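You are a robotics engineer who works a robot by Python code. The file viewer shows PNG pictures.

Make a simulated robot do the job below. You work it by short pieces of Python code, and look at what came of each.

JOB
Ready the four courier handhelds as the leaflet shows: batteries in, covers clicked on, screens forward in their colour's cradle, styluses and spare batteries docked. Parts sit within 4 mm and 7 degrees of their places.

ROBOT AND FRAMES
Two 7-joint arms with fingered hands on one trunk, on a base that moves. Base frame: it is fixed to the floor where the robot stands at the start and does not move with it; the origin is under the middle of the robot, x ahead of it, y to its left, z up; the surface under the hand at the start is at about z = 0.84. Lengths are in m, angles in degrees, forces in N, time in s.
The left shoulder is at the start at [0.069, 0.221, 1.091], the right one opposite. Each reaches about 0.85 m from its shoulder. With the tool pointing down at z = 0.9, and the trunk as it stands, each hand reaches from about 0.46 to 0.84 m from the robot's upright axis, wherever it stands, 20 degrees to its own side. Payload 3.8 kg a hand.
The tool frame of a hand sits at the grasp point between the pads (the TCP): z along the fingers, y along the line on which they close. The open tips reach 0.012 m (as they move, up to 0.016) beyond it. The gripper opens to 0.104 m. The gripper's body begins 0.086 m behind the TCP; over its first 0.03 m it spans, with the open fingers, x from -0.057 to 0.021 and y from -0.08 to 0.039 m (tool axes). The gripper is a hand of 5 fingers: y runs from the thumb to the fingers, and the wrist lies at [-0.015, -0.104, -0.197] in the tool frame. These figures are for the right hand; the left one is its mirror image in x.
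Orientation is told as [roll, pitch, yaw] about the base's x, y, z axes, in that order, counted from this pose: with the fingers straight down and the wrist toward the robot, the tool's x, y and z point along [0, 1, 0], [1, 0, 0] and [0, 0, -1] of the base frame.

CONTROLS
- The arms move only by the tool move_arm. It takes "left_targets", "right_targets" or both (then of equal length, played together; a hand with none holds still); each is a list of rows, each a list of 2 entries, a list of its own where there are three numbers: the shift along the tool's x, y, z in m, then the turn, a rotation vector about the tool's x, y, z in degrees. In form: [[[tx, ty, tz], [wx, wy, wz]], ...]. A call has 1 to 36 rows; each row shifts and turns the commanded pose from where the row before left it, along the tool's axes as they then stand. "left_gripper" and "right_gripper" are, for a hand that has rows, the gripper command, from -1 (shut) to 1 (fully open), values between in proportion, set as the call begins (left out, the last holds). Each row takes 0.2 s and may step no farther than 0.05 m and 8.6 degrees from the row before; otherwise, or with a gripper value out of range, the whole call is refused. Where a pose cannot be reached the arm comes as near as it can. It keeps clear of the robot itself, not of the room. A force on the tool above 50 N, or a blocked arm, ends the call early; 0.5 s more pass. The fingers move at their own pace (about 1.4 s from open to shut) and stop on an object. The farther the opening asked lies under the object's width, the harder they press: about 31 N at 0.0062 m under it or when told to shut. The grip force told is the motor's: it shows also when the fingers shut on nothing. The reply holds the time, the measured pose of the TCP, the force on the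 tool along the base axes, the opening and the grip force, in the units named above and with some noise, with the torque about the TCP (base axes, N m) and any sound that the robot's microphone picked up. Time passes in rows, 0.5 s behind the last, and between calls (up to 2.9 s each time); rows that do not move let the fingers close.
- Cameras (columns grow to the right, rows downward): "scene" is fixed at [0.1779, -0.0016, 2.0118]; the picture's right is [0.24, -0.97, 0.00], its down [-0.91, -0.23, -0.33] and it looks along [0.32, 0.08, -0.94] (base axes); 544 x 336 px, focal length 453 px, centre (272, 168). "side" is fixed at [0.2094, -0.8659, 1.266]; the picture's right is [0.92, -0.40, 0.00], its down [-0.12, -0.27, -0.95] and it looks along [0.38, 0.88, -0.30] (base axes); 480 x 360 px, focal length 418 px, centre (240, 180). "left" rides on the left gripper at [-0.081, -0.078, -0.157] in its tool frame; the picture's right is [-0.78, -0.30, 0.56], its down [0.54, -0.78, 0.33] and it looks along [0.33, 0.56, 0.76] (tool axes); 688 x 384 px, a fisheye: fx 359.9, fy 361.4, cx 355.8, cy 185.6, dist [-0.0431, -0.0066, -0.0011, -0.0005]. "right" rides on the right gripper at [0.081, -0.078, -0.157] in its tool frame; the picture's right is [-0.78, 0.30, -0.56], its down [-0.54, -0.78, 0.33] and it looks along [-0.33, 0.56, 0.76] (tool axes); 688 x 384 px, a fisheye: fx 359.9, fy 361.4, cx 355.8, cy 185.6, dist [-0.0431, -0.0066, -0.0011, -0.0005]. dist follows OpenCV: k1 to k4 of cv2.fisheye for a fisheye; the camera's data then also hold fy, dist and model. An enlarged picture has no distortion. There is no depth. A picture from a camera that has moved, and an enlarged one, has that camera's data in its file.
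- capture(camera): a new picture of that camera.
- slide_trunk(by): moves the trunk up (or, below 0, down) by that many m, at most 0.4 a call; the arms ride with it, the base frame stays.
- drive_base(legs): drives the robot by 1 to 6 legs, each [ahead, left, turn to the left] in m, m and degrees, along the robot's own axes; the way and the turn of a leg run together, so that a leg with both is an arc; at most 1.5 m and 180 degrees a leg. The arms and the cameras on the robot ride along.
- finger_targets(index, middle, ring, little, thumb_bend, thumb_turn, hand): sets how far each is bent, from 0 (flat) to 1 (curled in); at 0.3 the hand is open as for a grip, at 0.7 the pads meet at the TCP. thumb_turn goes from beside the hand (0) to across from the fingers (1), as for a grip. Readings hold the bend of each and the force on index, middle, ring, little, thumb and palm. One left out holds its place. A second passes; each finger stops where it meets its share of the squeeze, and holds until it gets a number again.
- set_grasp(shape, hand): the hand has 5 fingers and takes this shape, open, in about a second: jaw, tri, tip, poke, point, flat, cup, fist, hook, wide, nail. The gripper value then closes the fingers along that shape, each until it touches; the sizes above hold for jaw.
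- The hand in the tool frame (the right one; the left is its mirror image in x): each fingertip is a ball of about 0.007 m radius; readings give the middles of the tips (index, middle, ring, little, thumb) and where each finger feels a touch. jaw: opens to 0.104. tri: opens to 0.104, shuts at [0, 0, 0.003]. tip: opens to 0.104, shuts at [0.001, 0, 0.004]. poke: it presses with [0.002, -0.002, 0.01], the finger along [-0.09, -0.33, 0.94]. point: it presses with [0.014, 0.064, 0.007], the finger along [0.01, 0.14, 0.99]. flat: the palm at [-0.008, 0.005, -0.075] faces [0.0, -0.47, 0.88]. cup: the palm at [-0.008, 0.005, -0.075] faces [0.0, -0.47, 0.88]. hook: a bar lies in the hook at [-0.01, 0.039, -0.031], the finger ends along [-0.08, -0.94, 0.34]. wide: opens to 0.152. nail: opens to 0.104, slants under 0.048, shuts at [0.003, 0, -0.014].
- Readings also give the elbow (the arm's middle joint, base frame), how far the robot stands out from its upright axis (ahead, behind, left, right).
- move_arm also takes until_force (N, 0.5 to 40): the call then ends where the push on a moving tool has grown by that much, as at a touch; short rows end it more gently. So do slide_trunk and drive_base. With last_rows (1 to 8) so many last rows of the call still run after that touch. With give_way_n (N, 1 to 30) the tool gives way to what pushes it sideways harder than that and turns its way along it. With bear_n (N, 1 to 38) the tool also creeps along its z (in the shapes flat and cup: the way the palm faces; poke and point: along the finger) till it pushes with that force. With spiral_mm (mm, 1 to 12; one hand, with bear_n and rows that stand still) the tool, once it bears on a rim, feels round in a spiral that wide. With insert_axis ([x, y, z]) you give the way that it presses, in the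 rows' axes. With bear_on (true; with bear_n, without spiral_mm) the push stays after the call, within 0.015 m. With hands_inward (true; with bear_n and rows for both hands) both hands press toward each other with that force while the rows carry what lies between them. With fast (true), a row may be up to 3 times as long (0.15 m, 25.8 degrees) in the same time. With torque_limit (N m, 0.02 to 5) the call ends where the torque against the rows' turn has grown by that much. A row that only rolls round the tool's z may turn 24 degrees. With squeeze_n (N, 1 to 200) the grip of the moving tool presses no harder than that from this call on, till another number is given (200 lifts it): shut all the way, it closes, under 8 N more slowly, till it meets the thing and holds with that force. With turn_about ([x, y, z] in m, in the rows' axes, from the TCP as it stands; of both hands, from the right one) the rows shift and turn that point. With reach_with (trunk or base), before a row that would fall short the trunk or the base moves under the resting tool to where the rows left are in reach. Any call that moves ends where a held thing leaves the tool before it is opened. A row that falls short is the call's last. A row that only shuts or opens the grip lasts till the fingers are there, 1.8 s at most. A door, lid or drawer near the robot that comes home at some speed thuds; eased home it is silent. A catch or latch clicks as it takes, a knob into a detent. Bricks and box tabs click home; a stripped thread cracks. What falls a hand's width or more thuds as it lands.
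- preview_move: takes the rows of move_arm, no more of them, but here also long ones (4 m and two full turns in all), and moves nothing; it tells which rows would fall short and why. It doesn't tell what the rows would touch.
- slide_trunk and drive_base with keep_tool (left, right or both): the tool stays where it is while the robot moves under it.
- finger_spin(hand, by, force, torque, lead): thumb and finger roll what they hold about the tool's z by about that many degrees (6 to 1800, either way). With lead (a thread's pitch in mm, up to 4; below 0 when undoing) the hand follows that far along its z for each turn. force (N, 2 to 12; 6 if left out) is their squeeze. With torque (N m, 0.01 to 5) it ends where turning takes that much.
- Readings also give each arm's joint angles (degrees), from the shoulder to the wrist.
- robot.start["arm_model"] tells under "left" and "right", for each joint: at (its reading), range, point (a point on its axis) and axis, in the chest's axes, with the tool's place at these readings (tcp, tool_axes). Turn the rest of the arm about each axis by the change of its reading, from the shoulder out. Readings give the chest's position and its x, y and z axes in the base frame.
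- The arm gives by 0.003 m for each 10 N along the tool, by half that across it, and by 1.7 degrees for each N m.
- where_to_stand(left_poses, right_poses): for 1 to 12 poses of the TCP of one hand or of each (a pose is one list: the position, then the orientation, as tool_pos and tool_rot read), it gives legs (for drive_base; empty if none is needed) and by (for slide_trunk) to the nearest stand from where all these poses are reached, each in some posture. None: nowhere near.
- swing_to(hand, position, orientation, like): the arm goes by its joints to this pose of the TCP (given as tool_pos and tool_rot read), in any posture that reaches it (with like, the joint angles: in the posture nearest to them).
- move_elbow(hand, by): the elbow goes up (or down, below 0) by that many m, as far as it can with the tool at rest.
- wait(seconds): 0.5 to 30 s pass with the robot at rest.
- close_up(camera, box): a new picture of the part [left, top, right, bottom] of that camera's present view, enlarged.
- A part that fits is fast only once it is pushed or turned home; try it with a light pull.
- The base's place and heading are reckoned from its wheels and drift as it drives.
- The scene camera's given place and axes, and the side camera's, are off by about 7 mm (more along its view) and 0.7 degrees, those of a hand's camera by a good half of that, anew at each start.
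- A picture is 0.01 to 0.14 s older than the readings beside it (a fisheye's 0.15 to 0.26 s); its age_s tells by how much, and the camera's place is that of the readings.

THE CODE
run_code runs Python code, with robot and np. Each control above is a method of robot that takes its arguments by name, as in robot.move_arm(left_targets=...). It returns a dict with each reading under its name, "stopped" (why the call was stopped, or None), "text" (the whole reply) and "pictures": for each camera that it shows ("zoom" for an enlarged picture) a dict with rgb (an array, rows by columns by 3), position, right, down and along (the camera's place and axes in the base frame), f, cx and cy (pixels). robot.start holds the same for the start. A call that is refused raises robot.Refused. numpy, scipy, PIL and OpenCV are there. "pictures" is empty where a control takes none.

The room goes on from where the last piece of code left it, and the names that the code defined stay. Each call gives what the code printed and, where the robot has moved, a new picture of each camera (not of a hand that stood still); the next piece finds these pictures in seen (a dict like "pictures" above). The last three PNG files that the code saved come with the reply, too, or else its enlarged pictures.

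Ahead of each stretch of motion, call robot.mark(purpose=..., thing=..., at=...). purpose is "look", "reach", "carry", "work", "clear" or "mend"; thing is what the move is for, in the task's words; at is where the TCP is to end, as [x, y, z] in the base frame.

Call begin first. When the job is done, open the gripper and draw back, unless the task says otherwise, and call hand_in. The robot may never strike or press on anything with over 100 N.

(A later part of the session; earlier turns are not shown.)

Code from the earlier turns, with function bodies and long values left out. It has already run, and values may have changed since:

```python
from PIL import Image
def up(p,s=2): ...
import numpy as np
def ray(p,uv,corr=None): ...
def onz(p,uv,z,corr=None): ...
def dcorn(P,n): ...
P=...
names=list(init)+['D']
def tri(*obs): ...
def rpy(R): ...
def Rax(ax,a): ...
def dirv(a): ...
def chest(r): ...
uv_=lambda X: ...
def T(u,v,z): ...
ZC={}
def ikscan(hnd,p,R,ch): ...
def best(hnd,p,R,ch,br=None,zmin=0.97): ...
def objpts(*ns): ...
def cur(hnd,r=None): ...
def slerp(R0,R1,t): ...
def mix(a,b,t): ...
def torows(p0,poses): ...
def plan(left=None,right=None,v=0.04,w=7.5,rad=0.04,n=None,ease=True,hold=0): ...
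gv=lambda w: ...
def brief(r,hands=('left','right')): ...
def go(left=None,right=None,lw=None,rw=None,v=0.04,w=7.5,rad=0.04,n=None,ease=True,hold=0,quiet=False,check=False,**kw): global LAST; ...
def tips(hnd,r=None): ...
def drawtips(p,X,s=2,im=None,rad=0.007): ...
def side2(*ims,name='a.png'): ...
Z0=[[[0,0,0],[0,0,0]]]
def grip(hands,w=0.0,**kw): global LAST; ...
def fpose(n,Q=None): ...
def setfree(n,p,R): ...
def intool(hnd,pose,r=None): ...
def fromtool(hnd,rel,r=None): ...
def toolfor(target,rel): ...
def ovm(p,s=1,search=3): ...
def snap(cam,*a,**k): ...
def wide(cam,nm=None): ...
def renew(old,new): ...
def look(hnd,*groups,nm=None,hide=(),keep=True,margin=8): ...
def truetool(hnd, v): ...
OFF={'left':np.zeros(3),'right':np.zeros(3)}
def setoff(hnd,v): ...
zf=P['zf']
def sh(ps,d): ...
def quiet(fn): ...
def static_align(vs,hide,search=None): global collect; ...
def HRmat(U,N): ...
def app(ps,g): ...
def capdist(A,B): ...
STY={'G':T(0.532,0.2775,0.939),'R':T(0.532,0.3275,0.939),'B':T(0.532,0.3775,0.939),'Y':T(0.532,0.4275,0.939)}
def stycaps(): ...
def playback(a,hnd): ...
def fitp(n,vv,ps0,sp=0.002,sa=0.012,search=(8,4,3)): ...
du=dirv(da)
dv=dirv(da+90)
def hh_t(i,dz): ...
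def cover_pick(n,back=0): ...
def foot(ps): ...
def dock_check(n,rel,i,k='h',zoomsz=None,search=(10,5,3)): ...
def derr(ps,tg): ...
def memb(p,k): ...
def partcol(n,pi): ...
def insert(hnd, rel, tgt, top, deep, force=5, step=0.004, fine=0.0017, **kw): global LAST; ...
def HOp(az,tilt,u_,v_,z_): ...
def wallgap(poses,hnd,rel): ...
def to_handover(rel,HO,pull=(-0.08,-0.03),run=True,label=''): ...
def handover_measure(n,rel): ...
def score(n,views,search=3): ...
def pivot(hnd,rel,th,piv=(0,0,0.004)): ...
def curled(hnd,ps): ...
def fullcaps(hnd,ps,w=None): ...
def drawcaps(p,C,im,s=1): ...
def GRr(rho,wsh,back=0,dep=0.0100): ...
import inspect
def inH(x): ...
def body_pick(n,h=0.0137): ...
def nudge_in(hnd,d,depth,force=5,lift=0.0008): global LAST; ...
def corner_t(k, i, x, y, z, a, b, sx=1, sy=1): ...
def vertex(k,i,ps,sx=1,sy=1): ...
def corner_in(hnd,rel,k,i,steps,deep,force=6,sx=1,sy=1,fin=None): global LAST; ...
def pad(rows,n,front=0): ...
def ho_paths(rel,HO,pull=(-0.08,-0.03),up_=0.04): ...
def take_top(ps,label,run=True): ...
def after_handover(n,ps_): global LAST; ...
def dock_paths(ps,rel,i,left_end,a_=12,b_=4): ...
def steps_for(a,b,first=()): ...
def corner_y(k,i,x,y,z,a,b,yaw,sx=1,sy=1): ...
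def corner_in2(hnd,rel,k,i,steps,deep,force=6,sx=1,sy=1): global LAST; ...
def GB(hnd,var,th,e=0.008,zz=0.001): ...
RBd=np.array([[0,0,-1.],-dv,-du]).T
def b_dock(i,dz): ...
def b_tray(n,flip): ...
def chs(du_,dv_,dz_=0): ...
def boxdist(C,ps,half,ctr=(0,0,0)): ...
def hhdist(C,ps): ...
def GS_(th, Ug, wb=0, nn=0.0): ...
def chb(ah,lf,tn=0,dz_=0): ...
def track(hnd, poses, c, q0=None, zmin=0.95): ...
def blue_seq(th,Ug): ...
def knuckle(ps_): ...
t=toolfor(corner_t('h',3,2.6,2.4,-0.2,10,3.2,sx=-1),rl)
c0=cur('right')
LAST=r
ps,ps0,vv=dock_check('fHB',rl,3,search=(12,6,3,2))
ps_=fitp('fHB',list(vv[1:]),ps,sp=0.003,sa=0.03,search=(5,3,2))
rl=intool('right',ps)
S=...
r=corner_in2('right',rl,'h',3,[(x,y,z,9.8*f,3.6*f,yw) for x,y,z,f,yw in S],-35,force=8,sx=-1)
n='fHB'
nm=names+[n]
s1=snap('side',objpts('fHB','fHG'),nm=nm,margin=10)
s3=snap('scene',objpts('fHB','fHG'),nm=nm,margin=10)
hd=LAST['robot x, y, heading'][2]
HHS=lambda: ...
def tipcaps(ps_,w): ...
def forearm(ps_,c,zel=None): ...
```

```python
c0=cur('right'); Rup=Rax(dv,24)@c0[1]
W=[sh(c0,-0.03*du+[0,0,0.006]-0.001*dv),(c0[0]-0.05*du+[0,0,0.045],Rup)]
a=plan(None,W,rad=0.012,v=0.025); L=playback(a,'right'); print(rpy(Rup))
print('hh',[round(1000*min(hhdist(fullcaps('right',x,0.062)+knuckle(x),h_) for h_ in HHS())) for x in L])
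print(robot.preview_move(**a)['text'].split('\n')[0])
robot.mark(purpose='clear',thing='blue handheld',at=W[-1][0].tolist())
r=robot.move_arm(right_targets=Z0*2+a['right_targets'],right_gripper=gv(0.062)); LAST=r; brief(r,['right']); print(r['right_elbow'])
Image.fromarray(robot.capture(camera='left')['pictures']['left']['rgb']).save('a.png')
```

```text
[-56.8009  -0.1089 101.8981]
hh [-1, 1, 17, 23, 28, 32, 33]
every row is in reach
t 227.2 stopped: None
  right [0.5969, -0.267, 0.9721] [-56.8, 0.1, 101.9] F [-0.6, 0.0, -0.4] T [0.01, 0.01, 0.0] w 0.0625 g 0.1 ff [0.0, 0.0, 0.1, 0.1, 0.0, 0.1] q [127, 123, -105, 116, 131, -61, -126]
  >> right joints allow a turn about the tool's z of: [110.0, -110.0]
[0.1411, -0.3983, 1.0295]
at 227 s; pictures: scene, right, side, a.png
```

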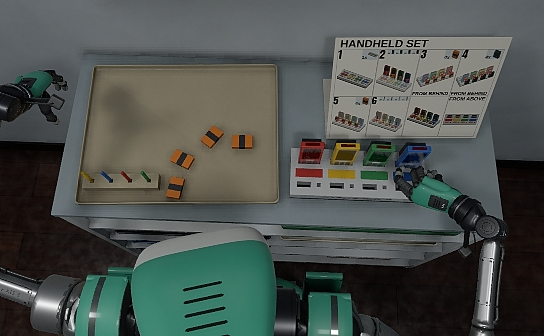

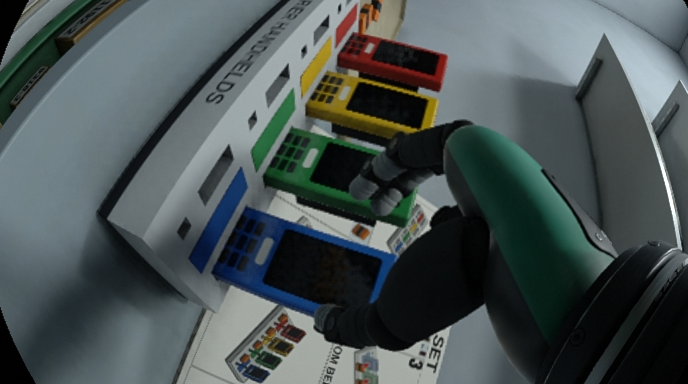

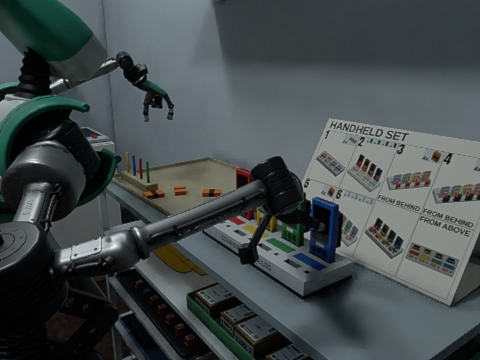

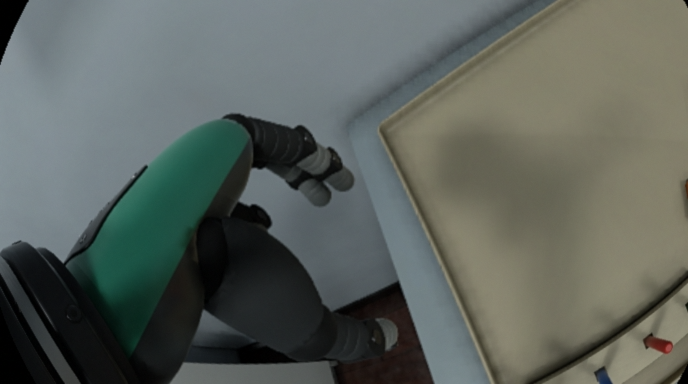

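```python
wl=wide('left'); sd=dict(robot.capture(camera='side')['pictures']['side']); sd['cam']='side'
z=robot.close_up(camera='side',box=[60,110,140,170]); Image.fromarray(z['pictures']['zoom']['rgb']).save('a.png')
try: print(tri([(wl,[333,362]),(sd,[108,137])]))
except Exception as e: print(e)
for zz in(0.7,0.8,0.9): print(zz,uv_(onz(wl,np.array([[333,362.],[200,364]]),zz)).round(2),uv_(onz(sd,np.array([[108,137.]]),zz)).round(2))
```

```text
tuple indices must be integers or slices, not str
0.7 [[0.69 0.75 0.7 ]
 [0.78 1.16 0.7 ]] [[1.02 1.91 0.7 ]]
0.8 [[0.67 0.67 0.8 ]
 [0.75 1.   0.8 ]] [[0.84 1.42 0.8 ]]
0.9 [[0.65 0.6  0.9 ]
 [0.71 0.84 0.9 ]] [[0.66 0.92 0.9 ]]
at 227 s; pictures: a.png
```

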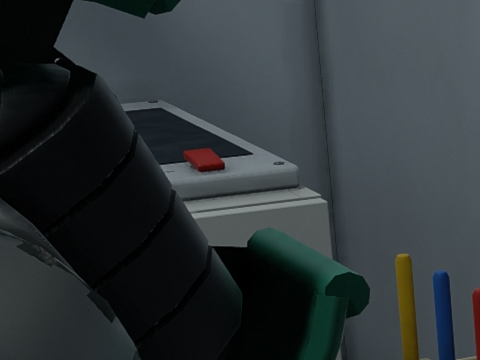

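```python
X,e=tri((wl,np.array([[333,362.]])),(sd,np.array([[60+325/6,110+197/6]]))); print(uv_(X),e)
for px in[(60+205/6,110+150/6),(60+297/6,110+170/6),(60+155/6,110+100/6)]:
    t,d=ray(sd,np.array([px])); print([uv_(t+d[0]*s).round(3).tolist() for s in(1.5,1.7,1.9,2.1)])
z=robot.close_up(camera='left',box=[150,300,400,384]); Image.fromarray(z['pictures']['zoom']['rgb']).save('a.png')
```

```text
[[0.6062 0.5972 0.9322]] 0.04549306856535145
[[[0.456, 0.506, 0.997]], [[0.519, 0.693, 0.961]], [[0.582, 0.879, 0.925]], [[0.644, 1.066, 0.889]]]
[[[0.501, 0.488, 0.983]], [[0.57, 0.672, 0.945]], [[0.638, 0.856, 0.907]], [[0.707, 1.04, 0.869]]]
[[[0.436, 0.518, 1.026]], [[0.495, 0.707, 0.994]], [[0.555, 0.895, 0.962]], [[0.615, 1.083, 0.929]]]
at 227 s; pictures: a.png
```

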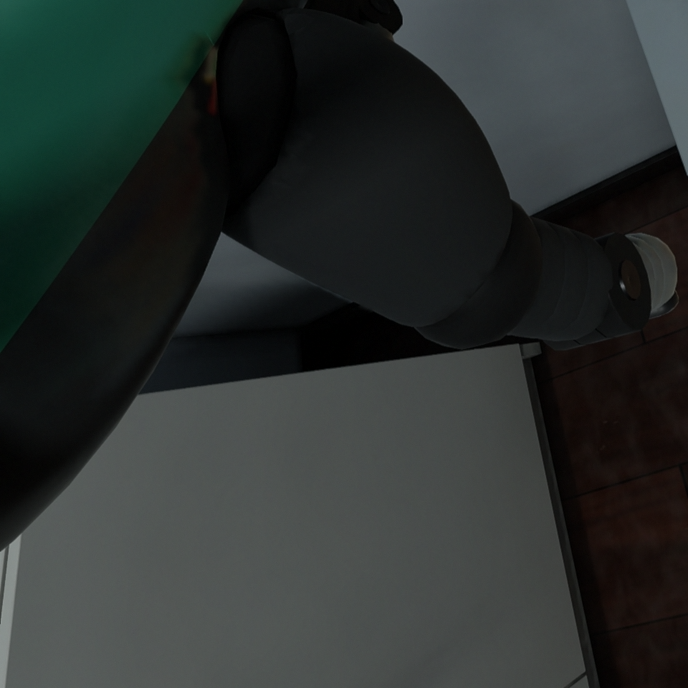

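```python
print(uv_(onz(wl,np.array([[333,362.]]),0.0)))
c0=cur('right'); JOB=[('B5',0,18,3),('B4',0,32,2),('B7',0,34,1),('B8',1,36,0)]
for ah,lf in((-0.07,0.15),(-0.09,0.15),(-0.08,0.18)):
    d=-(ah*dirv(hd)+lf*dirv(hd+90)); print(ah,lf)
    for n_,f,th,i in JOB:
        g_=GB('right','A',th); pk=sh(app(b_tray(n_,f),g_),d); dk=sh(app(b_dock(i,-0.028),g_),d); hv=sh(dk,[0,0,0.04])
        mid=(T(0.52,-0.02,0.97)+d,slerp(pk[1],dk[1],0.5))
        W=[mid,sh(pk,[0,0,0.05]),pk,sh(pk,[0,0,0.05]),mid,hv,dk]
        print('  ',n_,robot.preview_move(right_targets=torows(c0,W))['text'].split('\n')[0][:230])
```

```text
[[0.8065 1.2752 0.    ]]
-0.07 0.15
   B5 every row is in reach
   B4 every row is in reach
   B7 every row is in reach
   B8 every row is in reach
-0.09 0.15
   B5 every row is in reach
   B4 right hand would fall short: row 3 (row 3: the arm is stretched; short by 0.02 m and 0.0 degrees; another posture of the arm reaches the last pose; with reach_with the robot looks for a place from which the rows are in reach)
   B7 every row is in reach
   B8 every row is in reach
-0.08 0.18
   B5 every row is in reach
   B4 every row is in reach
   B7 every row is in reach
   B8 every row is in reach
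at 227 s; pictures: scene, side
```

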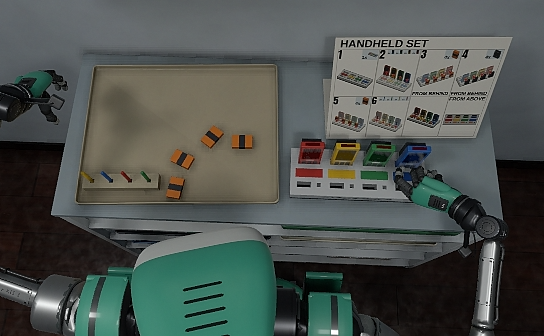

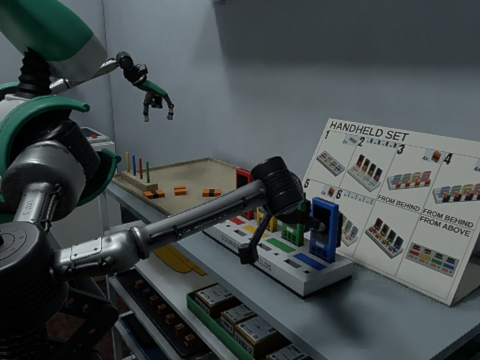

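```python
ah,lf=-0.055,0.165; d=-(ah*dirv(hd)+lf*dirv(hd+90)); ok=True
for n_,f,th,i in JOB:
    g_=GB('right','A',th); pk=sh(app(b_tray(n_,f),g_),d); dk=sh(app(b_dock(i,-0.028),g_),d); hv=sh(dk,[0,0,0.04])
    mid=(T(0.52,-0.02,0.97)+d,slerp(pk[1],dk[1],0.5))
    t=robot.preview_move(right_targets=torows(c0,[mid,sh(pk,[0,0,0.05]),pk,sh(pk,[0,0,0.05]),mid,hv,dk]))['text'].split('\n')[0]; print(n_,t[:200]); ok&='every row' in t
if ok:
    robot.mark(purpose='reach',thing='spare batteries: stand between tray and dock',at=(c0[0]-d).tolist())
    r=robot.drive_base(legs=[[ah,lf,0]]); LAST=r; brief(r)
    r=robot.set_grasp(shape='tip',hand='right'); LAST=r; brief(r,['right']); print(r['right_fingertips'],r['robot x, y, heading'])
    ch=chest(LAST); w=wide('right'); static_align([w],[],search=(14,8,5,3)); setoff('right',w); ovm(w,2).save('a.png')
```

```text
B5 right hand would fall short: row 1, 5 (row 1: joint 4 at its end (1 is at the shoulder); short by 0.043 m and 10.0 degrees; another posture of the arm reaches the last pose; with reach_with the robot 
B4 every row is in reach
B7 right hand would fall short: row 1, 2, 5 (row 1: joint 4 at its end (1 is at the shoulder); short by 0.01 m and 3.0 degrees; another posture of the arm reaches the last pose; with reach_with the robot
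B8 every row is in reach
at 227 s; pictures: scene, side
```

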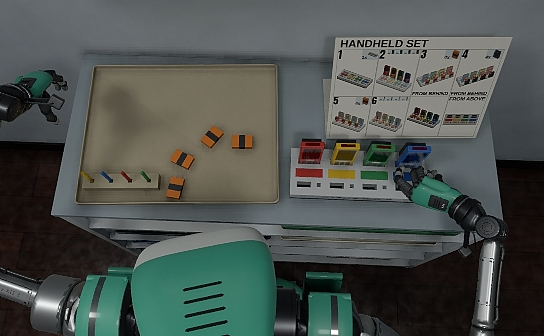

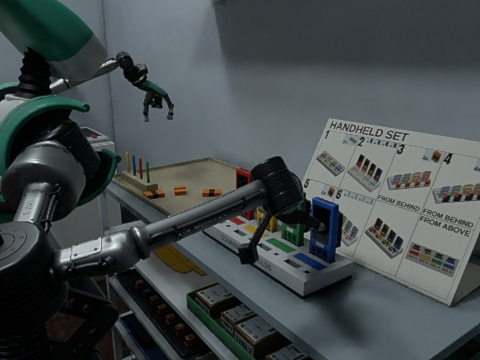

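```python
ah,lf=-0.07,0.165; d=-(ah*dirv(hd)+lf*dirv(hd+90))
robot.mark(purpose='reach',thing='spare batteries: stand between tray and dock',at=(c0[0]-d).tolist())
r=robot.drive_base(legs=[[ah,lf,0]]); LAST=r; brief(r)
r=robot.set_grasp(shape='tip',hand='right'); LAST=r; brief(r,['right']); print(r['right_fingertips'],r['robot x, y, heading'])
ch=chest(LAST); w=wide('right'); static_align([w],[],search=(14,8,5,3)); setoff('right',w); ovm(w,2).save('a.png')
```

```text
t 229.4 stopped: None
  left [0.4422, 0.7621, 1.0393] [-0.1, 0.1, 13.8] F [-0.3, -0.2, -1.0] T [-0.03, 0.0, 0.0] w 0.0759 g 0.0 ff [0.0, 0.1, 0.1, 0.0, 0.0, 0.1] q [116, 82, -83, 98, 83, -76, 20]
  right [0.4927, -0.1178, 0.973] [-57.0, 0.2, 101.6] F [-0.4, -0.8, 0.5] T [0.02, 0.0, 0.0] w 0.0625 g 0.0 ff [0.1, 0.0, 0.0, 0.0, 0.0, 0.0] q [127, 123, -105, 116, 131, -61, -127]
t 230.3 stopped: None
  right [0.4926, -0.1196, 0.973] [-57.0, 0.0, 101.6] F [-0.1, -0.5, 0.2] T [-0.01, 0.01, 0.01] w 0.1036 g 0.1 ff [0.0, 0.1, 0.0, 0.1, 0.0, 0.1] q [127, 123, -105, 116, 131, -61, -127]
[[0.0018, 0.0577, 0.0024], [-0.0098, -0.0046, -0.0425], [-0.0242, -0.007, -0.0564], [-0.0354, -0.0068, -0.0619], [-0.0009, -0.0589, 0.0015]] [-0.0036, 0.2347, 10.9]
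it 3 n 340 median px 0.271 inl 0.90
('right', 230.3) [-0.1758  3.2803  2.2777] [ 0.0156 -0.0181  0.0626]
right offset mm [ 3.9 -0.6  0.3] deg [0.03 0.06 0.  ]
at 230 s; pictures: scene, right, left, side, a.png
```

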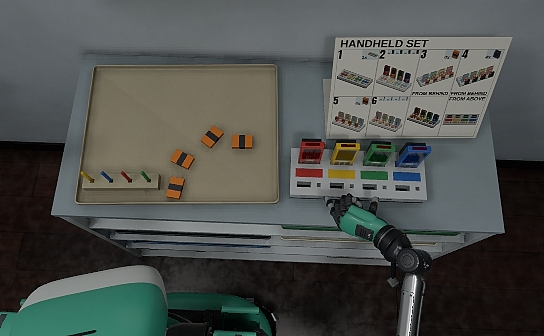

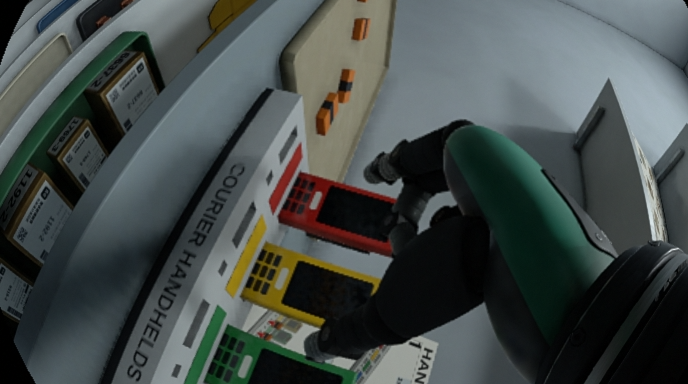

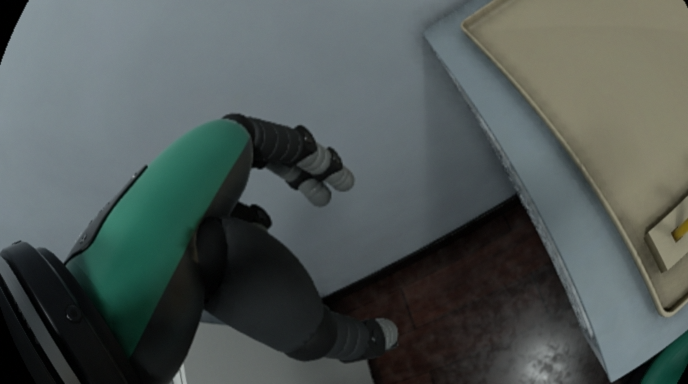

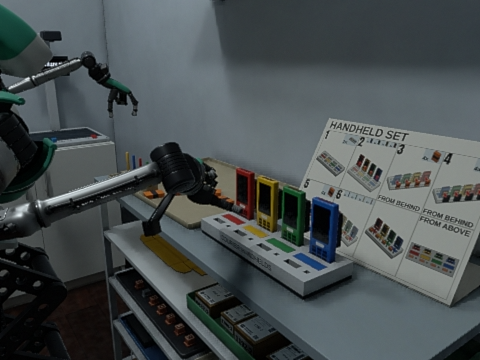

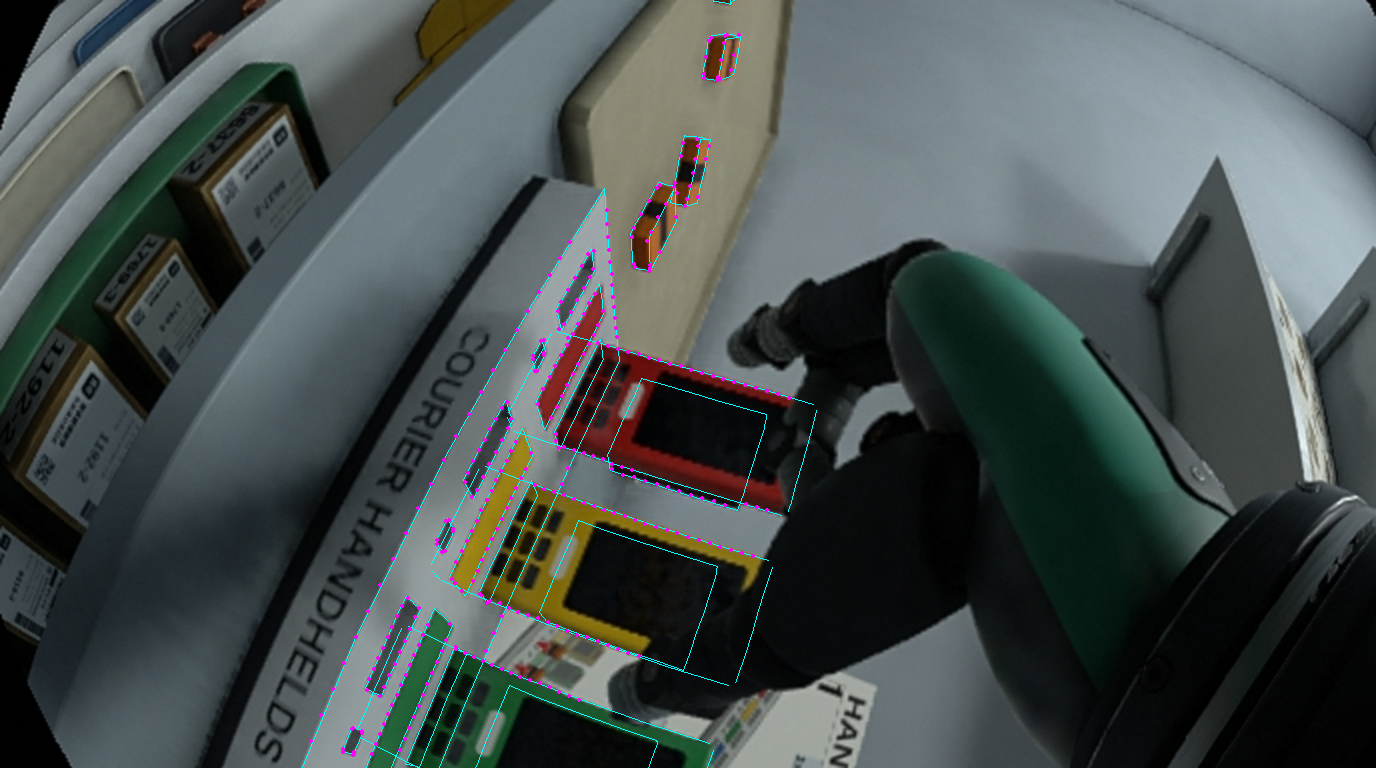

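```python
def hhmin(C): return min(hhdist(C,x) for x in HHS())
def bcaps(ps_): 
    f=lambda *x:ps_[0]+ps_[1]@np.array(x); return [(f(-0.021,y,0),f(0.021,y,0),0.0085) for y in(-0.011,0.011)]
def checkR(W,w=0.045,rel=None,extra=None,**kw):
    a=plan(None,W,**kw); L=playback(a,'right'); S=ch[1]@ZC['right']['pts'][1]+ch[0]; rows=[]
    for x in L:
        x=sh(x,OFF['right']); C=tipcaps(x,w)+(bcaps(app(x,rel)) if rel else [])+(extra(x) if extra else []); fa=forearm(x,ch,zel=1.07)
        rows.append((1000*hhmin(C),1000*hhmin(fa[0]) if fa else -99,fa[1] if fa else -99,1000*capdist(C,stycaps()) if len(stycaps()) else 999,1000*np.linalg.norm(x[0]+x[1]@[-0.015,-0.104,-0.197]-S)))
    rows=np.array(rows).round().astype(int)
    for k,nm_ in enumerate(('hand-hh','arm-hh','margin','sty','reach')): print(nm_,rows[:,k].tolist())
    t=robot.preview_move(right_targets=a['right_targets'][:36])['text'].split('\n')[0]; print(len(L)-1,t[:250]); return 'every row' in t
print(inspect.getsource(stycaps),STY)
g_=GB('right','A',18); pk=app(b_tray('B5',0),g_); c0=cur('right')
hvr=sh(pk,[0,0,0.028]-OFF['right'])
W=[(T(0.49,-0.07,0.98),slerp(c0[1],pk[1],0.62)),(T(0.60,0.04,0.94),slerp(c0[1],pk[1],0.95)),sh(hvr,[0,0,0.015]),hvr]
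checkR(W,rad=0.04,hold=3)
```

```text
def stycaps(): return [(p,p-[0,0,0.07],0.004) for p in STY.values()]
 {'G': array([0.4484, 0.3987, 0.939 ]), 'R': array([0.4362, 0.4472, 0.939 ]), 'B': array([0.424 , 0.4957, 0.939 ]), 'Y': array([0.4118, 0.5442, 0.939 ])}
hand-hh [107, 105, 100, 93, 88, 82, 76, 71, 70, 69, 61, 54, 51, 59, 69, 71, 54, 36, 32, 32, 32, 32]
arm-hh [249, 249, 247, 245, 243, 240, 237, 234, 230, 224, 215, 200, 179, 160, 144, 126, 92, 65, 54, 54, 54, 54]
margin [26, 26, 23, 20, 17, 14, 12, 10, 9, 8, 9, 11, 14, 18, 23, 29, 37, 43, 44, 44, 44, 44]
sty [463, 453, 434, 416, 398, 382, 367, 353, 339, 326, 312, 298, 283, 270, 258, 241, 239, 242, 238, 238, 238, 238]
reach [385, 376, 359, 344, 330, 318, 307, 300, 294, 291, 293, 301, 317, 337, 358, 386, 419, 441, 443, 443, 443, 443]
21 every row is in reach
at 230 s; pictures: scene, side
```

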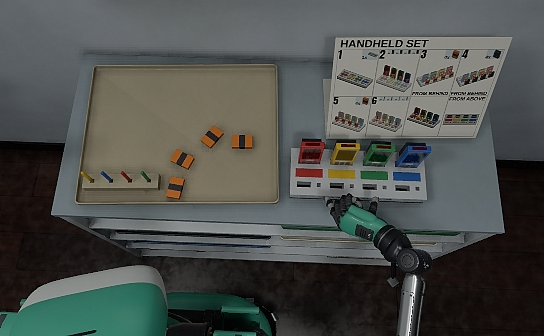

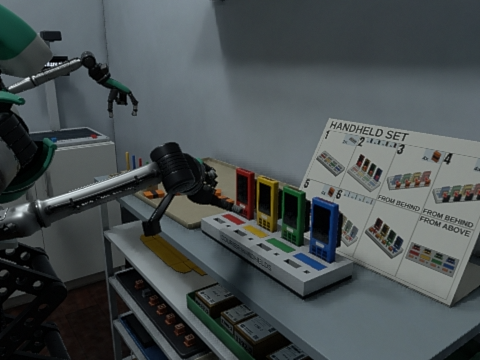

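```python
robot.mark(purpose='reach',thing='spare battery for the blue cradle',at=pk[0].tolist())
r=go(None,W,rw=0.046,rad=0.04,hold=3); print(r['right_elbow'],r['right_fingertips'])
def batt_look(n_,others):
    vr=look('right',(n_,),*others,keep=False,margin=20); setoff('right',vr[0]); return vr
vr=batt_look('B5',[('B4',)])
X=tips('right')[[0,4]]+OFF['right']; bp=b_tray('B5',0); print(((X-bp[0])@bp[1]*1000).round(1))
drawtips(vr[0],X,1,ovm(vr[0])).save('a.png')
```

```text
t 234.6 stopped: None
  right [0.6259, 0.17, 0.8856] [17.9, 0.1, 13.3] F [-0.8, -0.9, 0.5] T [-0.01, -0.02, 0.0] w 0.0449 g 0.0 ff [0.0, 0.0, 0.1, 0.0, 0.1, 0.0] q [97, 60, -88, 101, 73, -50, 51]
  >> right joints allow a turn about the tool's z of: [140.0, -120.0]
[0.3193, -0.1672, 1.0817] [[0.0003, 0.0308, 0.0038], [-0.009, -0.0042, -0.0473], [-0.0248, -0.0065, -0.0553], [-0.0361, -0.0079, -0.0607], [-0.0001, -0.0314, 0.0033]]
it 3 n 470 median px 0.331 inl 0.87
('right', 234.6) [ 0.7341 -0.6071  3.8319] [ 0.125  -0.5107  0.0518]
right offset mm [ 2.3  1.6 -3. ] deg [0.43 0.19 0.24]
[[-17.  -31.3  26.6]
 [-17.5  30.9  27.1]]
at 235 s; pictures: scene, right, side, a.png
```

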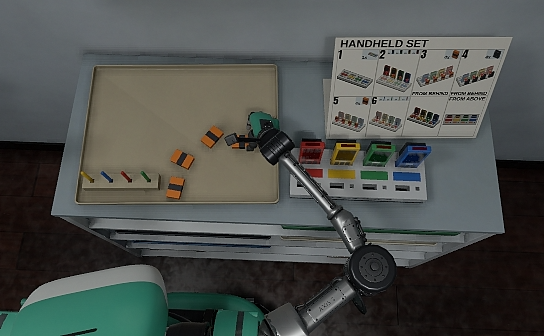

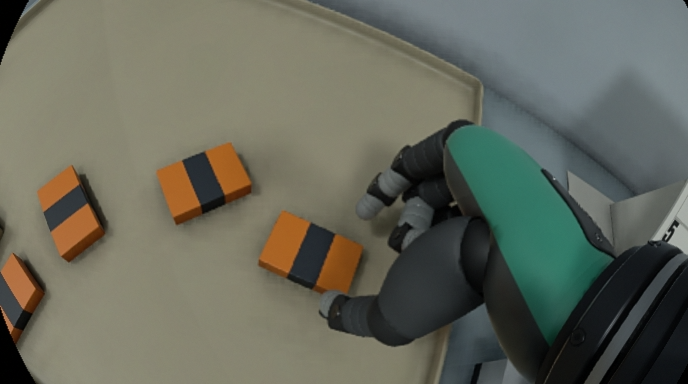

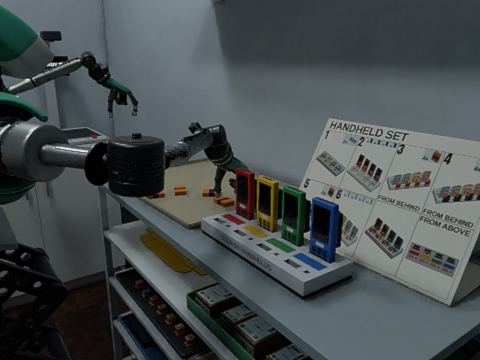

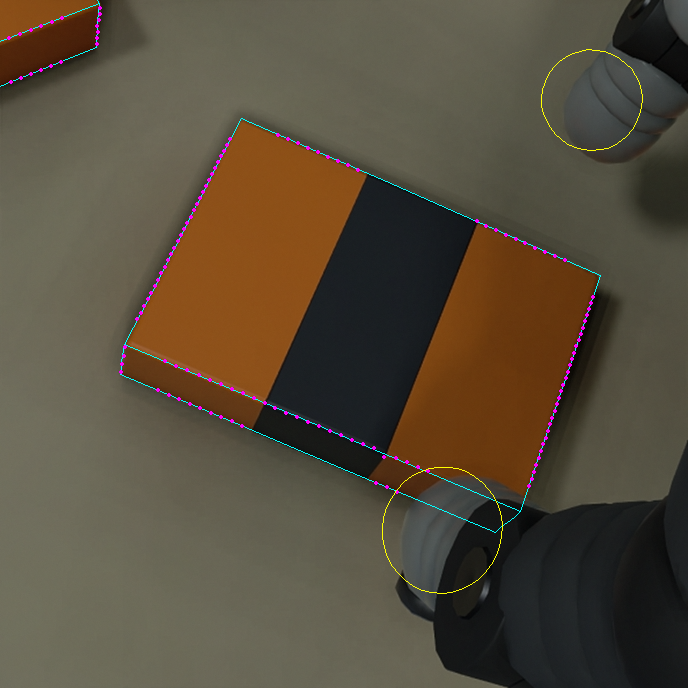

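```python
def batt_down(n_,f,th,zz=0.0020,e=0.008):
    global LAST
    pk=app(b_tray(n_,f),GB('right','A',th,e=e,zz=zz)); t=sh(pk,-OFF['right'])
    r=go(None,[sh(t,[0,0,0.012]),t],rad=0.005,v=0.012,hold=2)
    vr=look('right',(n_,),keep=False,margin=20); setoff('right',vr[0])
    X=tips('right')[[0,4]]+OFF['right']; bp=b_tray(n_,f); Y=((X-bp[0])@bp[1]*1000); print(Y.round(1)); return Y,vr
def batt_grip(n_,f,sq=12):
    global LAST
    r=grip(['right'],0,squeeze_n=sq)
    if min(r['right_finger forces'][i] for i in(0,4))<0.7*sq: r=robot.move_arm(right_targets=Z0*2); LAST=r; brief(r,['right'])
    print(r.get('right_touch'),r['right_fingertips'])
    g=n_+'g'; renew(n_,g)
    vr=look('right',(g,),keep=False,margin=20); tp=truetool('right',vr[0]); bp=b_tray(g,f); names.remove(g); ovm(vr[0]).save('a.png')
    rel=(tp[1].T@(bp[0]-tp[0]),tp[1].T@bp[1]); print('tips on battery',((np.array(r['right_fingertips'])[[0,4]]-rel[0])@rel[1]*1000).round(1)); return rel
Y,vr=batt_down('B5',0,18)
if -0.5<Y[:,2].min() and Y[:,2].max()<4.0: rel=batt_grip('B5',0)
```

```text
t 235.9 stopped: None
  right [0.626, 0.1678, 0.8609] [17.9, 0.1, 13.3] F [-0.9, -0.2, -0.5] T [-0.01, -0.02, 0.01] w 0.0449 g 0.1 ff [0.0, 0.0, 0.0, 0.0, 0.0, 0.1] q [94, 60, -89, 101, 70, -47, 52]
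  >> right joints allow a turn about the tool's z of: [140.0, -120.0]
it 3 n 335 median px 0.273 inl 0.90
('right', 235.9) [-0.6577  0.0861  2.4722] [ 0.2035 -0.3992 -0.0417]
right offset mm [ 0.8  2.1 -2.4] deg [0.34 0.06 0.28]
[[-18.4 -29.5   2.5]
 [-18.9  32.7   3. ]]
t 237.0 stopped: None
  right [0.626, 0.168, 0.8609] [17.9, 0.1, 13.3] F [-0.6, 0.0, 0.2] T [0.02, 0.0, 0.0] w 0.0318 g 11.8 ff [7.7, 0.0, 0.0, 0.0, 7.8, 0.0] q [94, 60, -89, 101, 70, -47, 52]
  >> right joints allow a turn about the tool's z of: [140.0, -120.0]
t 237.9 stopped: None
  right [0.626, 0.168, 0.8609] [17.9, 0.1, 13.3] F [0.2, 0.3, -1.5] T [0.0, 0.0, 0.0] w 0.0318 g 12.4 ff [11.4, 0.0, 0.1, 0.0, 11.4, 0.0] q [94, 60, -89, 101, 70, -47, 52]
  >> right joints allow a turn about the tool's z of: [140.0, -120.0]
[[0.0005, 0.0166, 0.0035], None, None, None, [-0.0002, -0.0185, 0.0029]] [[0.0007, 0.0215, 0.0037], [-0.0079, -0.0033, -0.057], [-0.0254, -0.0068, -0.0641], [-0.0356, -0.0071, -0.0697], [-0.0001, -0.0243, 0.0031]]
it 3 n 223 median px 0.284 inl 0.86
('right', 237.9) [0.4747 0.2882 3.7353] [ 0.1738 -0.6951 -0.0264]
tips on battery [[-18.  -20.7   1.6]
 [-19.2  25.1   2.1]]
at 238 s; pictures: scene, right, side, a.png
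```

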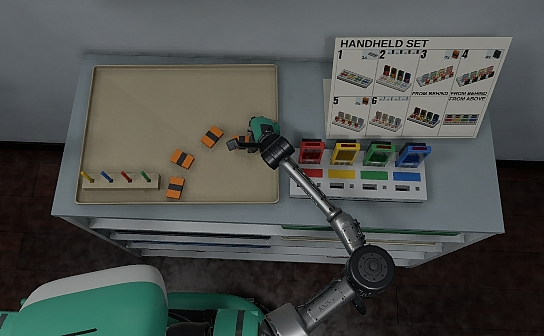

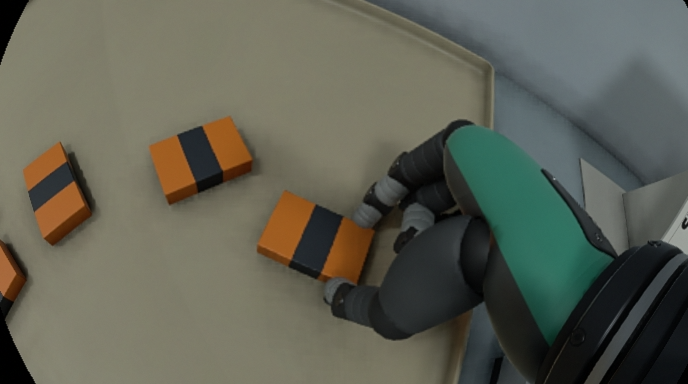

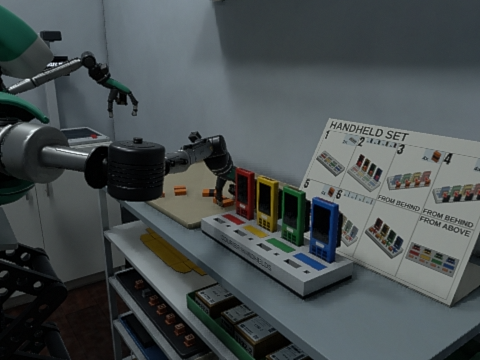

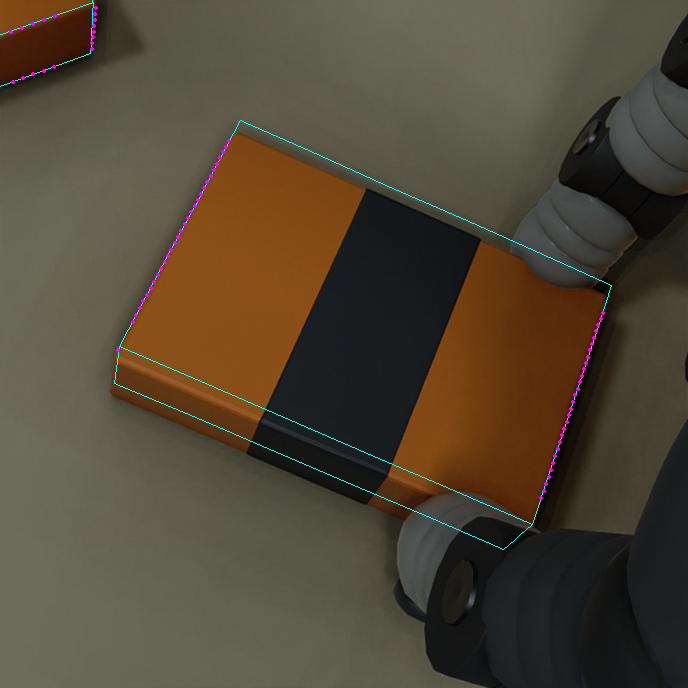

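```python
def centre_y(rel):
    ft=np.array(LAST['right_fingertips'])[[0,4]]; y=((ft-rel[0])@rel[1])[:,1].mean(); return rel[0]+rel[1][:,1]*y,rel[1]
rel=centre_y(rel)
# the battery's frame as corner_t wants it: x up, z away from the robot
FL=np.diag([-1.,1,-1]); relb=(rel[0],rel[1]@FL)
print(np.round(RBd@FL-HRmat([0,0,1],du),3).max())
def batt_carry_path(relb,i,mids,a_=14,b_=5,z_=6):
    c0=cur('right'); hv=sh(toolfor(corner_t('b',i,3,3,z_,a_,b_,sx=-1),relb),-np.array([0.003,0,-0.001]))
    W=[sh(c0,[0,0,0.05])]+[(T(u_,v_,zz),slerp(c0[1],hv[1],s)) for u_,v_,zz,s in mids]+[sh(hv,[0,0,0.018]),hv]
    return W,hv
W,hv=batt_carry_path(relb,3,[(0.57,0.0,0.955,0.15),(0.505,-0.10,0.97,0.45)])
checkR(W,w=0.032,rel=relb,rad=0.035,hold=3)
L=playback(plan(None,W,rad=0.035,hold=3),'right'); print([round(float((app(x,relb)[0]-0.028*app(x,relb)[1][:,0])[2]),3) for x in L])
dk=toolfor(corner_t('b',3,0.9,0.8,-30,0,0,sx=-1),relb); print(robot.preview_move(right_targets=torows(cur('right'),W+[mix(hv,dk,0.5),dk]))['text'].split('\n')[0])
```

```text
0.0
hand-hh [22, 32, 42, 51, 58, 49, 38, 34, 40, 47, 45, 44, 44, 44, 44, 43, 42, 41, 41, 41, 41, 41]
arm-hh [38, 50, 80, 111, 139, 156, 169, 183, 197, 204, 204, 202, 200, 198, 195, 191, 189, 191, 188, 188, 188, 188]
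margin [44, 43, 39, 30, 23, 18, 15, 13, 12, 13, 17, 23, 29, 30, 28, 22, 18, 13, 13, 13, 13, 13]
sty [225, 233, 232, 227, 232, 247, 268, 292, 317, 348, 378, 409, 441, 474, 508, 542, 577, 604, 606, 606, 606, 606]
reach [445, 443, 427, 391, 358, 337, 324, 314, 309, 314, 333, 357, 385, 416, 449, 484, 520, 549, 552, 552, 552, 552]
21 every row is in reach
[0.855, 0.875, 0.908, 0.926, 0.938, 0.941, 0.941, 0.941, 0.94, 0.938, 0.934, 0.929, 0.925, 0.921, 0.917, 0.914, 0.911, 0.904, 0.891, 0.891, 0.891, 0.891]
every row is in reach
at 238 s; pictures: scene, side
```

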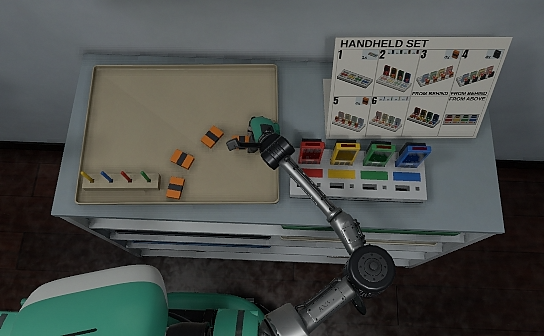

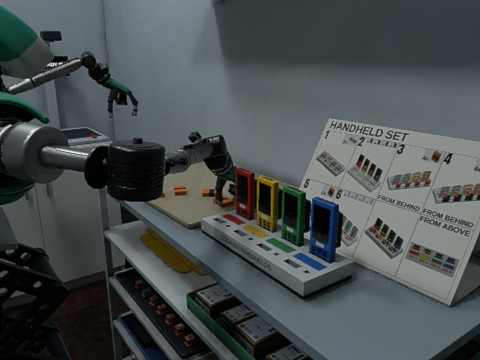

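```python
robot.mark(purpose='carry',thing='spare battery to the blue cradle',at=hv[0].tolist())
r=go(None,W,rad=0.035,hold=4,v=0.036); print(r.get('right_touch'),r['right_elbow'])
def bcheck(n,relb,i,search=(25,12,6,3,2),sa=0.06):
    nm=names+[n]; setfree(n,*fromtool('right',relb)); X=np.vstack([objpts(n),dcorn(P,'b%d'%i)])
    w=wide('right',nm); quiet(lambda:static_align([w],[n]))
    v=snap('right',np.vstack([X,dcorn(P,'p%d'%i),dcorn(P,'s%d'%i)]),nm=nm,margin=12); quiet(lambda:static_align([w,v],[n])); setoff('right',v)
    s1=snap('side',X,nm=nm,margin=8,minsz=60); s3=snap('scene',X,nm=nm,minsz=56)
    tp,tR=truetool('right',v); ps0=(tp+tR@relb[0],tR@relb[1])
    ps=fitp(n,[v,s1,s3],ps0,sp=0.003,sa=sa,search=search)
    side2(ovm(v),ovm(s1,2)); ovm(s3,2).save('b.png'); vertex('b',i,ps0,-1); vertex('b',i,ps,-1)
    return ps,(v,s1,s3)
ps,vv=bcheck('fBs3',relb,3)
```

```text
t 242.5 stopped: None
  right [0.5878, -0.2579, 0.9356] [-57.6, -4.5, 99.9] F [0.0, -0.1, -0.3] T [0.02, 0.01, -0.01] w 0.031 g 12.2 ff [11.4, 0.0, 0.0, 0.0, 11.5, 0.1] q [124, 98, -117, 66, 158, -72, -154]
  >> right joints allow a turn about the tool's z of: [140.0, -50.0]
[[-0.0001, 0.017, 0.0041], None, None, None, [0.0001, -0.0185, 0.003]] [0.1537, -0.2594, 1.0796]
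right offset mm [ 4.1 -0.7  0.5] deg [0.07 0.23 0.13]
it 4 n 182 median px 0.320 inl 0.75
vertex x,y,z [2.71 0.82 4.  ] a,b,yaw [14.06  5.15 -0.64]
vertex x,y,z [1.73 1.84 3.37] a,b,yaw [14.58  5.33  1.  ]
at 243 s; pictures: scene, right, side, a.png, b.png
```

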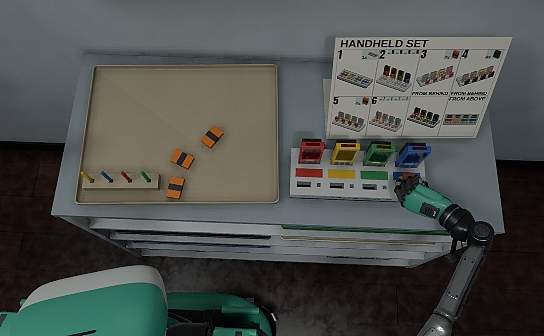

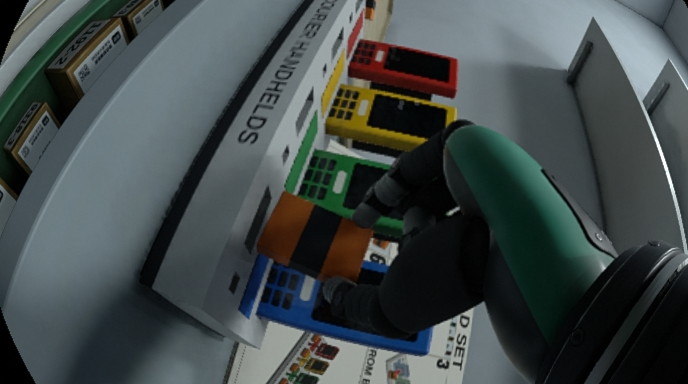

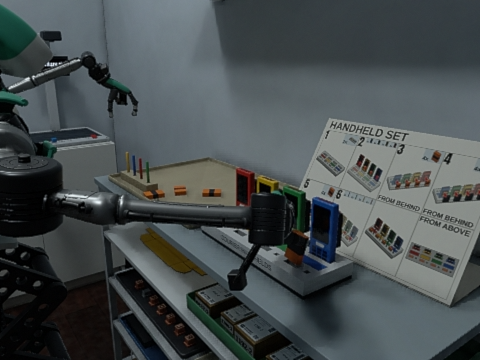

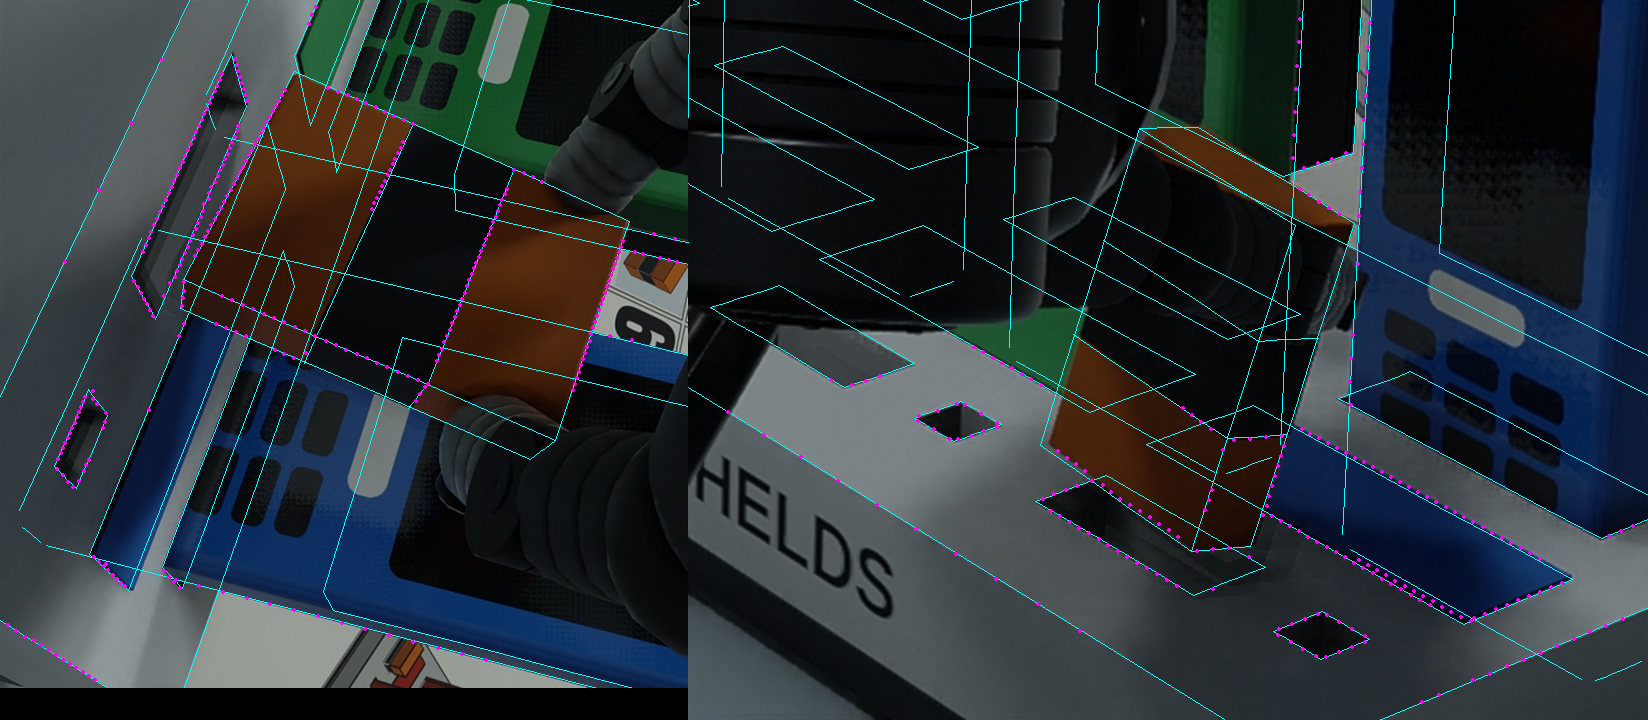

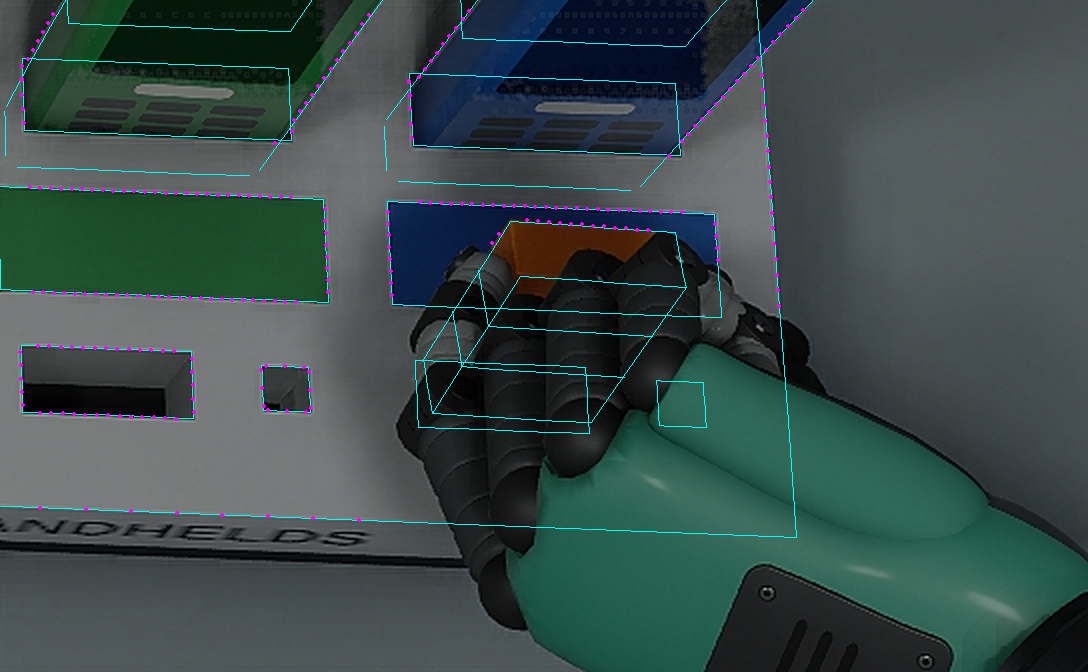

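```python
SB=[(2.3,2.3,1.3,1),(2.2,2.2,-0.4,1),(1.8,1.8,-1.6,1),(0.5,0.6,-1.9,1),(-0.7,-0.5,-2.1,1),(-0.5,-0.5,-3.4,0.98),(-0.1,-0.2,-4.8,0.87),(0.3,0.1,-6.4,0.7),(0.7,0.4,-8.2,0.5),(0.9,0.7,-10.4,0.3),(0.95,0.8,-13,0.12),(0.95,0.8,-15.5,0)]
def batt_in(ps,i,a_=14.3,b_=5.1,force=6):
    rl=intool('right',ps); robot.mark(purpose='carry',thing='spare battery into its slot',at=toolfor(corner_t('b',i,0.95,0.8,-28,0,0,sx=-1),rl)[0].tolist())
    corner_in2('right',rl,'b',i,[(x,y,z,a_*f,b_*f,-0.4*f) for x,y,z,f in SB],-34,force=force,sx=-1); print(LAST.get('right_touch'),LAST['right_elbow']); return rl
rl=batt_in(ps,3)
```

```text
t 244.9 stopped: stopped in row 10 (right hand): the force on the tool changed by as much as was asked; the commanded pose now lies on the row's line, as far along as the tool got
  right [0.5862, -0.258, 0.9275] [-61.3, -3.2, 98.5] F [-0.4, -0.7, -0.7] T [-0.01, 0.01, 0.04] w 0.031 g 11.6 ff [11.2, 0.0, 0.0, 0.0, 11.4, 0.0] q [122, 101, -117, 70, 160, -67, -159]
  >> right joints allow a turn about the tool's z of: [150.0, -50.0] / stopped in row 10 (right hand): the force on the tool changed by as much as was asked; the commanded pose now lies on the row's line, as far along as the tool got
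vertex x,y,z [ 0.58  0.63 -3.97] a,b,yaw [10.87  4.06 -0.66]
[[0.0013, 0.0166, 0.0044], None, None, None, [0.0002, -0.0186, 0.0035]] [0.139, -0.2606, 1.0741]
at 245 s; pictures: scene, right, side
```

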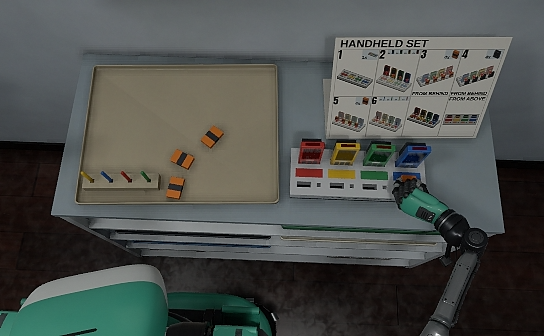

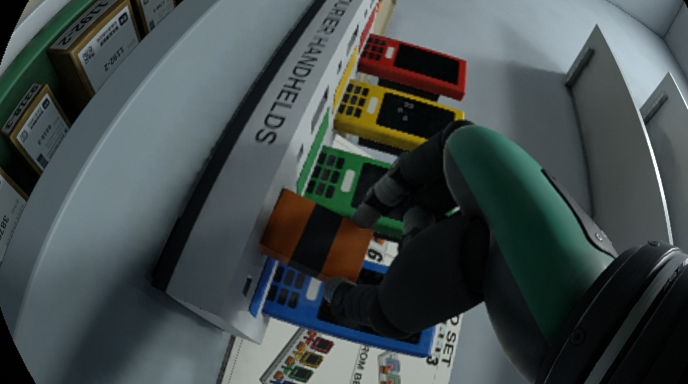

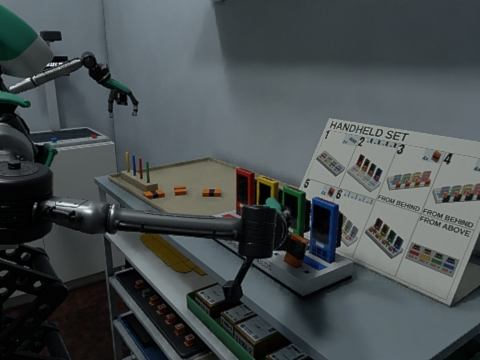

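```python
ps,vv=bcheck('fBs3',rl,3,search=(15,8,4,3,2))
side2(up(vv[0],1),up(vv[1],2),name='c.png')
```

```text
right offset mm [ 4.2 -0.6  0.5] deg [0.17 0.08 0.28]
it 4 n 163 median px 0.349 inl 0.75
vertex x,y,z [-3.45 -0.56 -3.51] a,b,yaw [10.93  4.22 -0.36]
vertex x,y,z [ 3.28  1.08 -4.21] a,b,yaw [14.35  4.33 -0.04]
at 245 s; pictures: a.png, b.png, c.png
```

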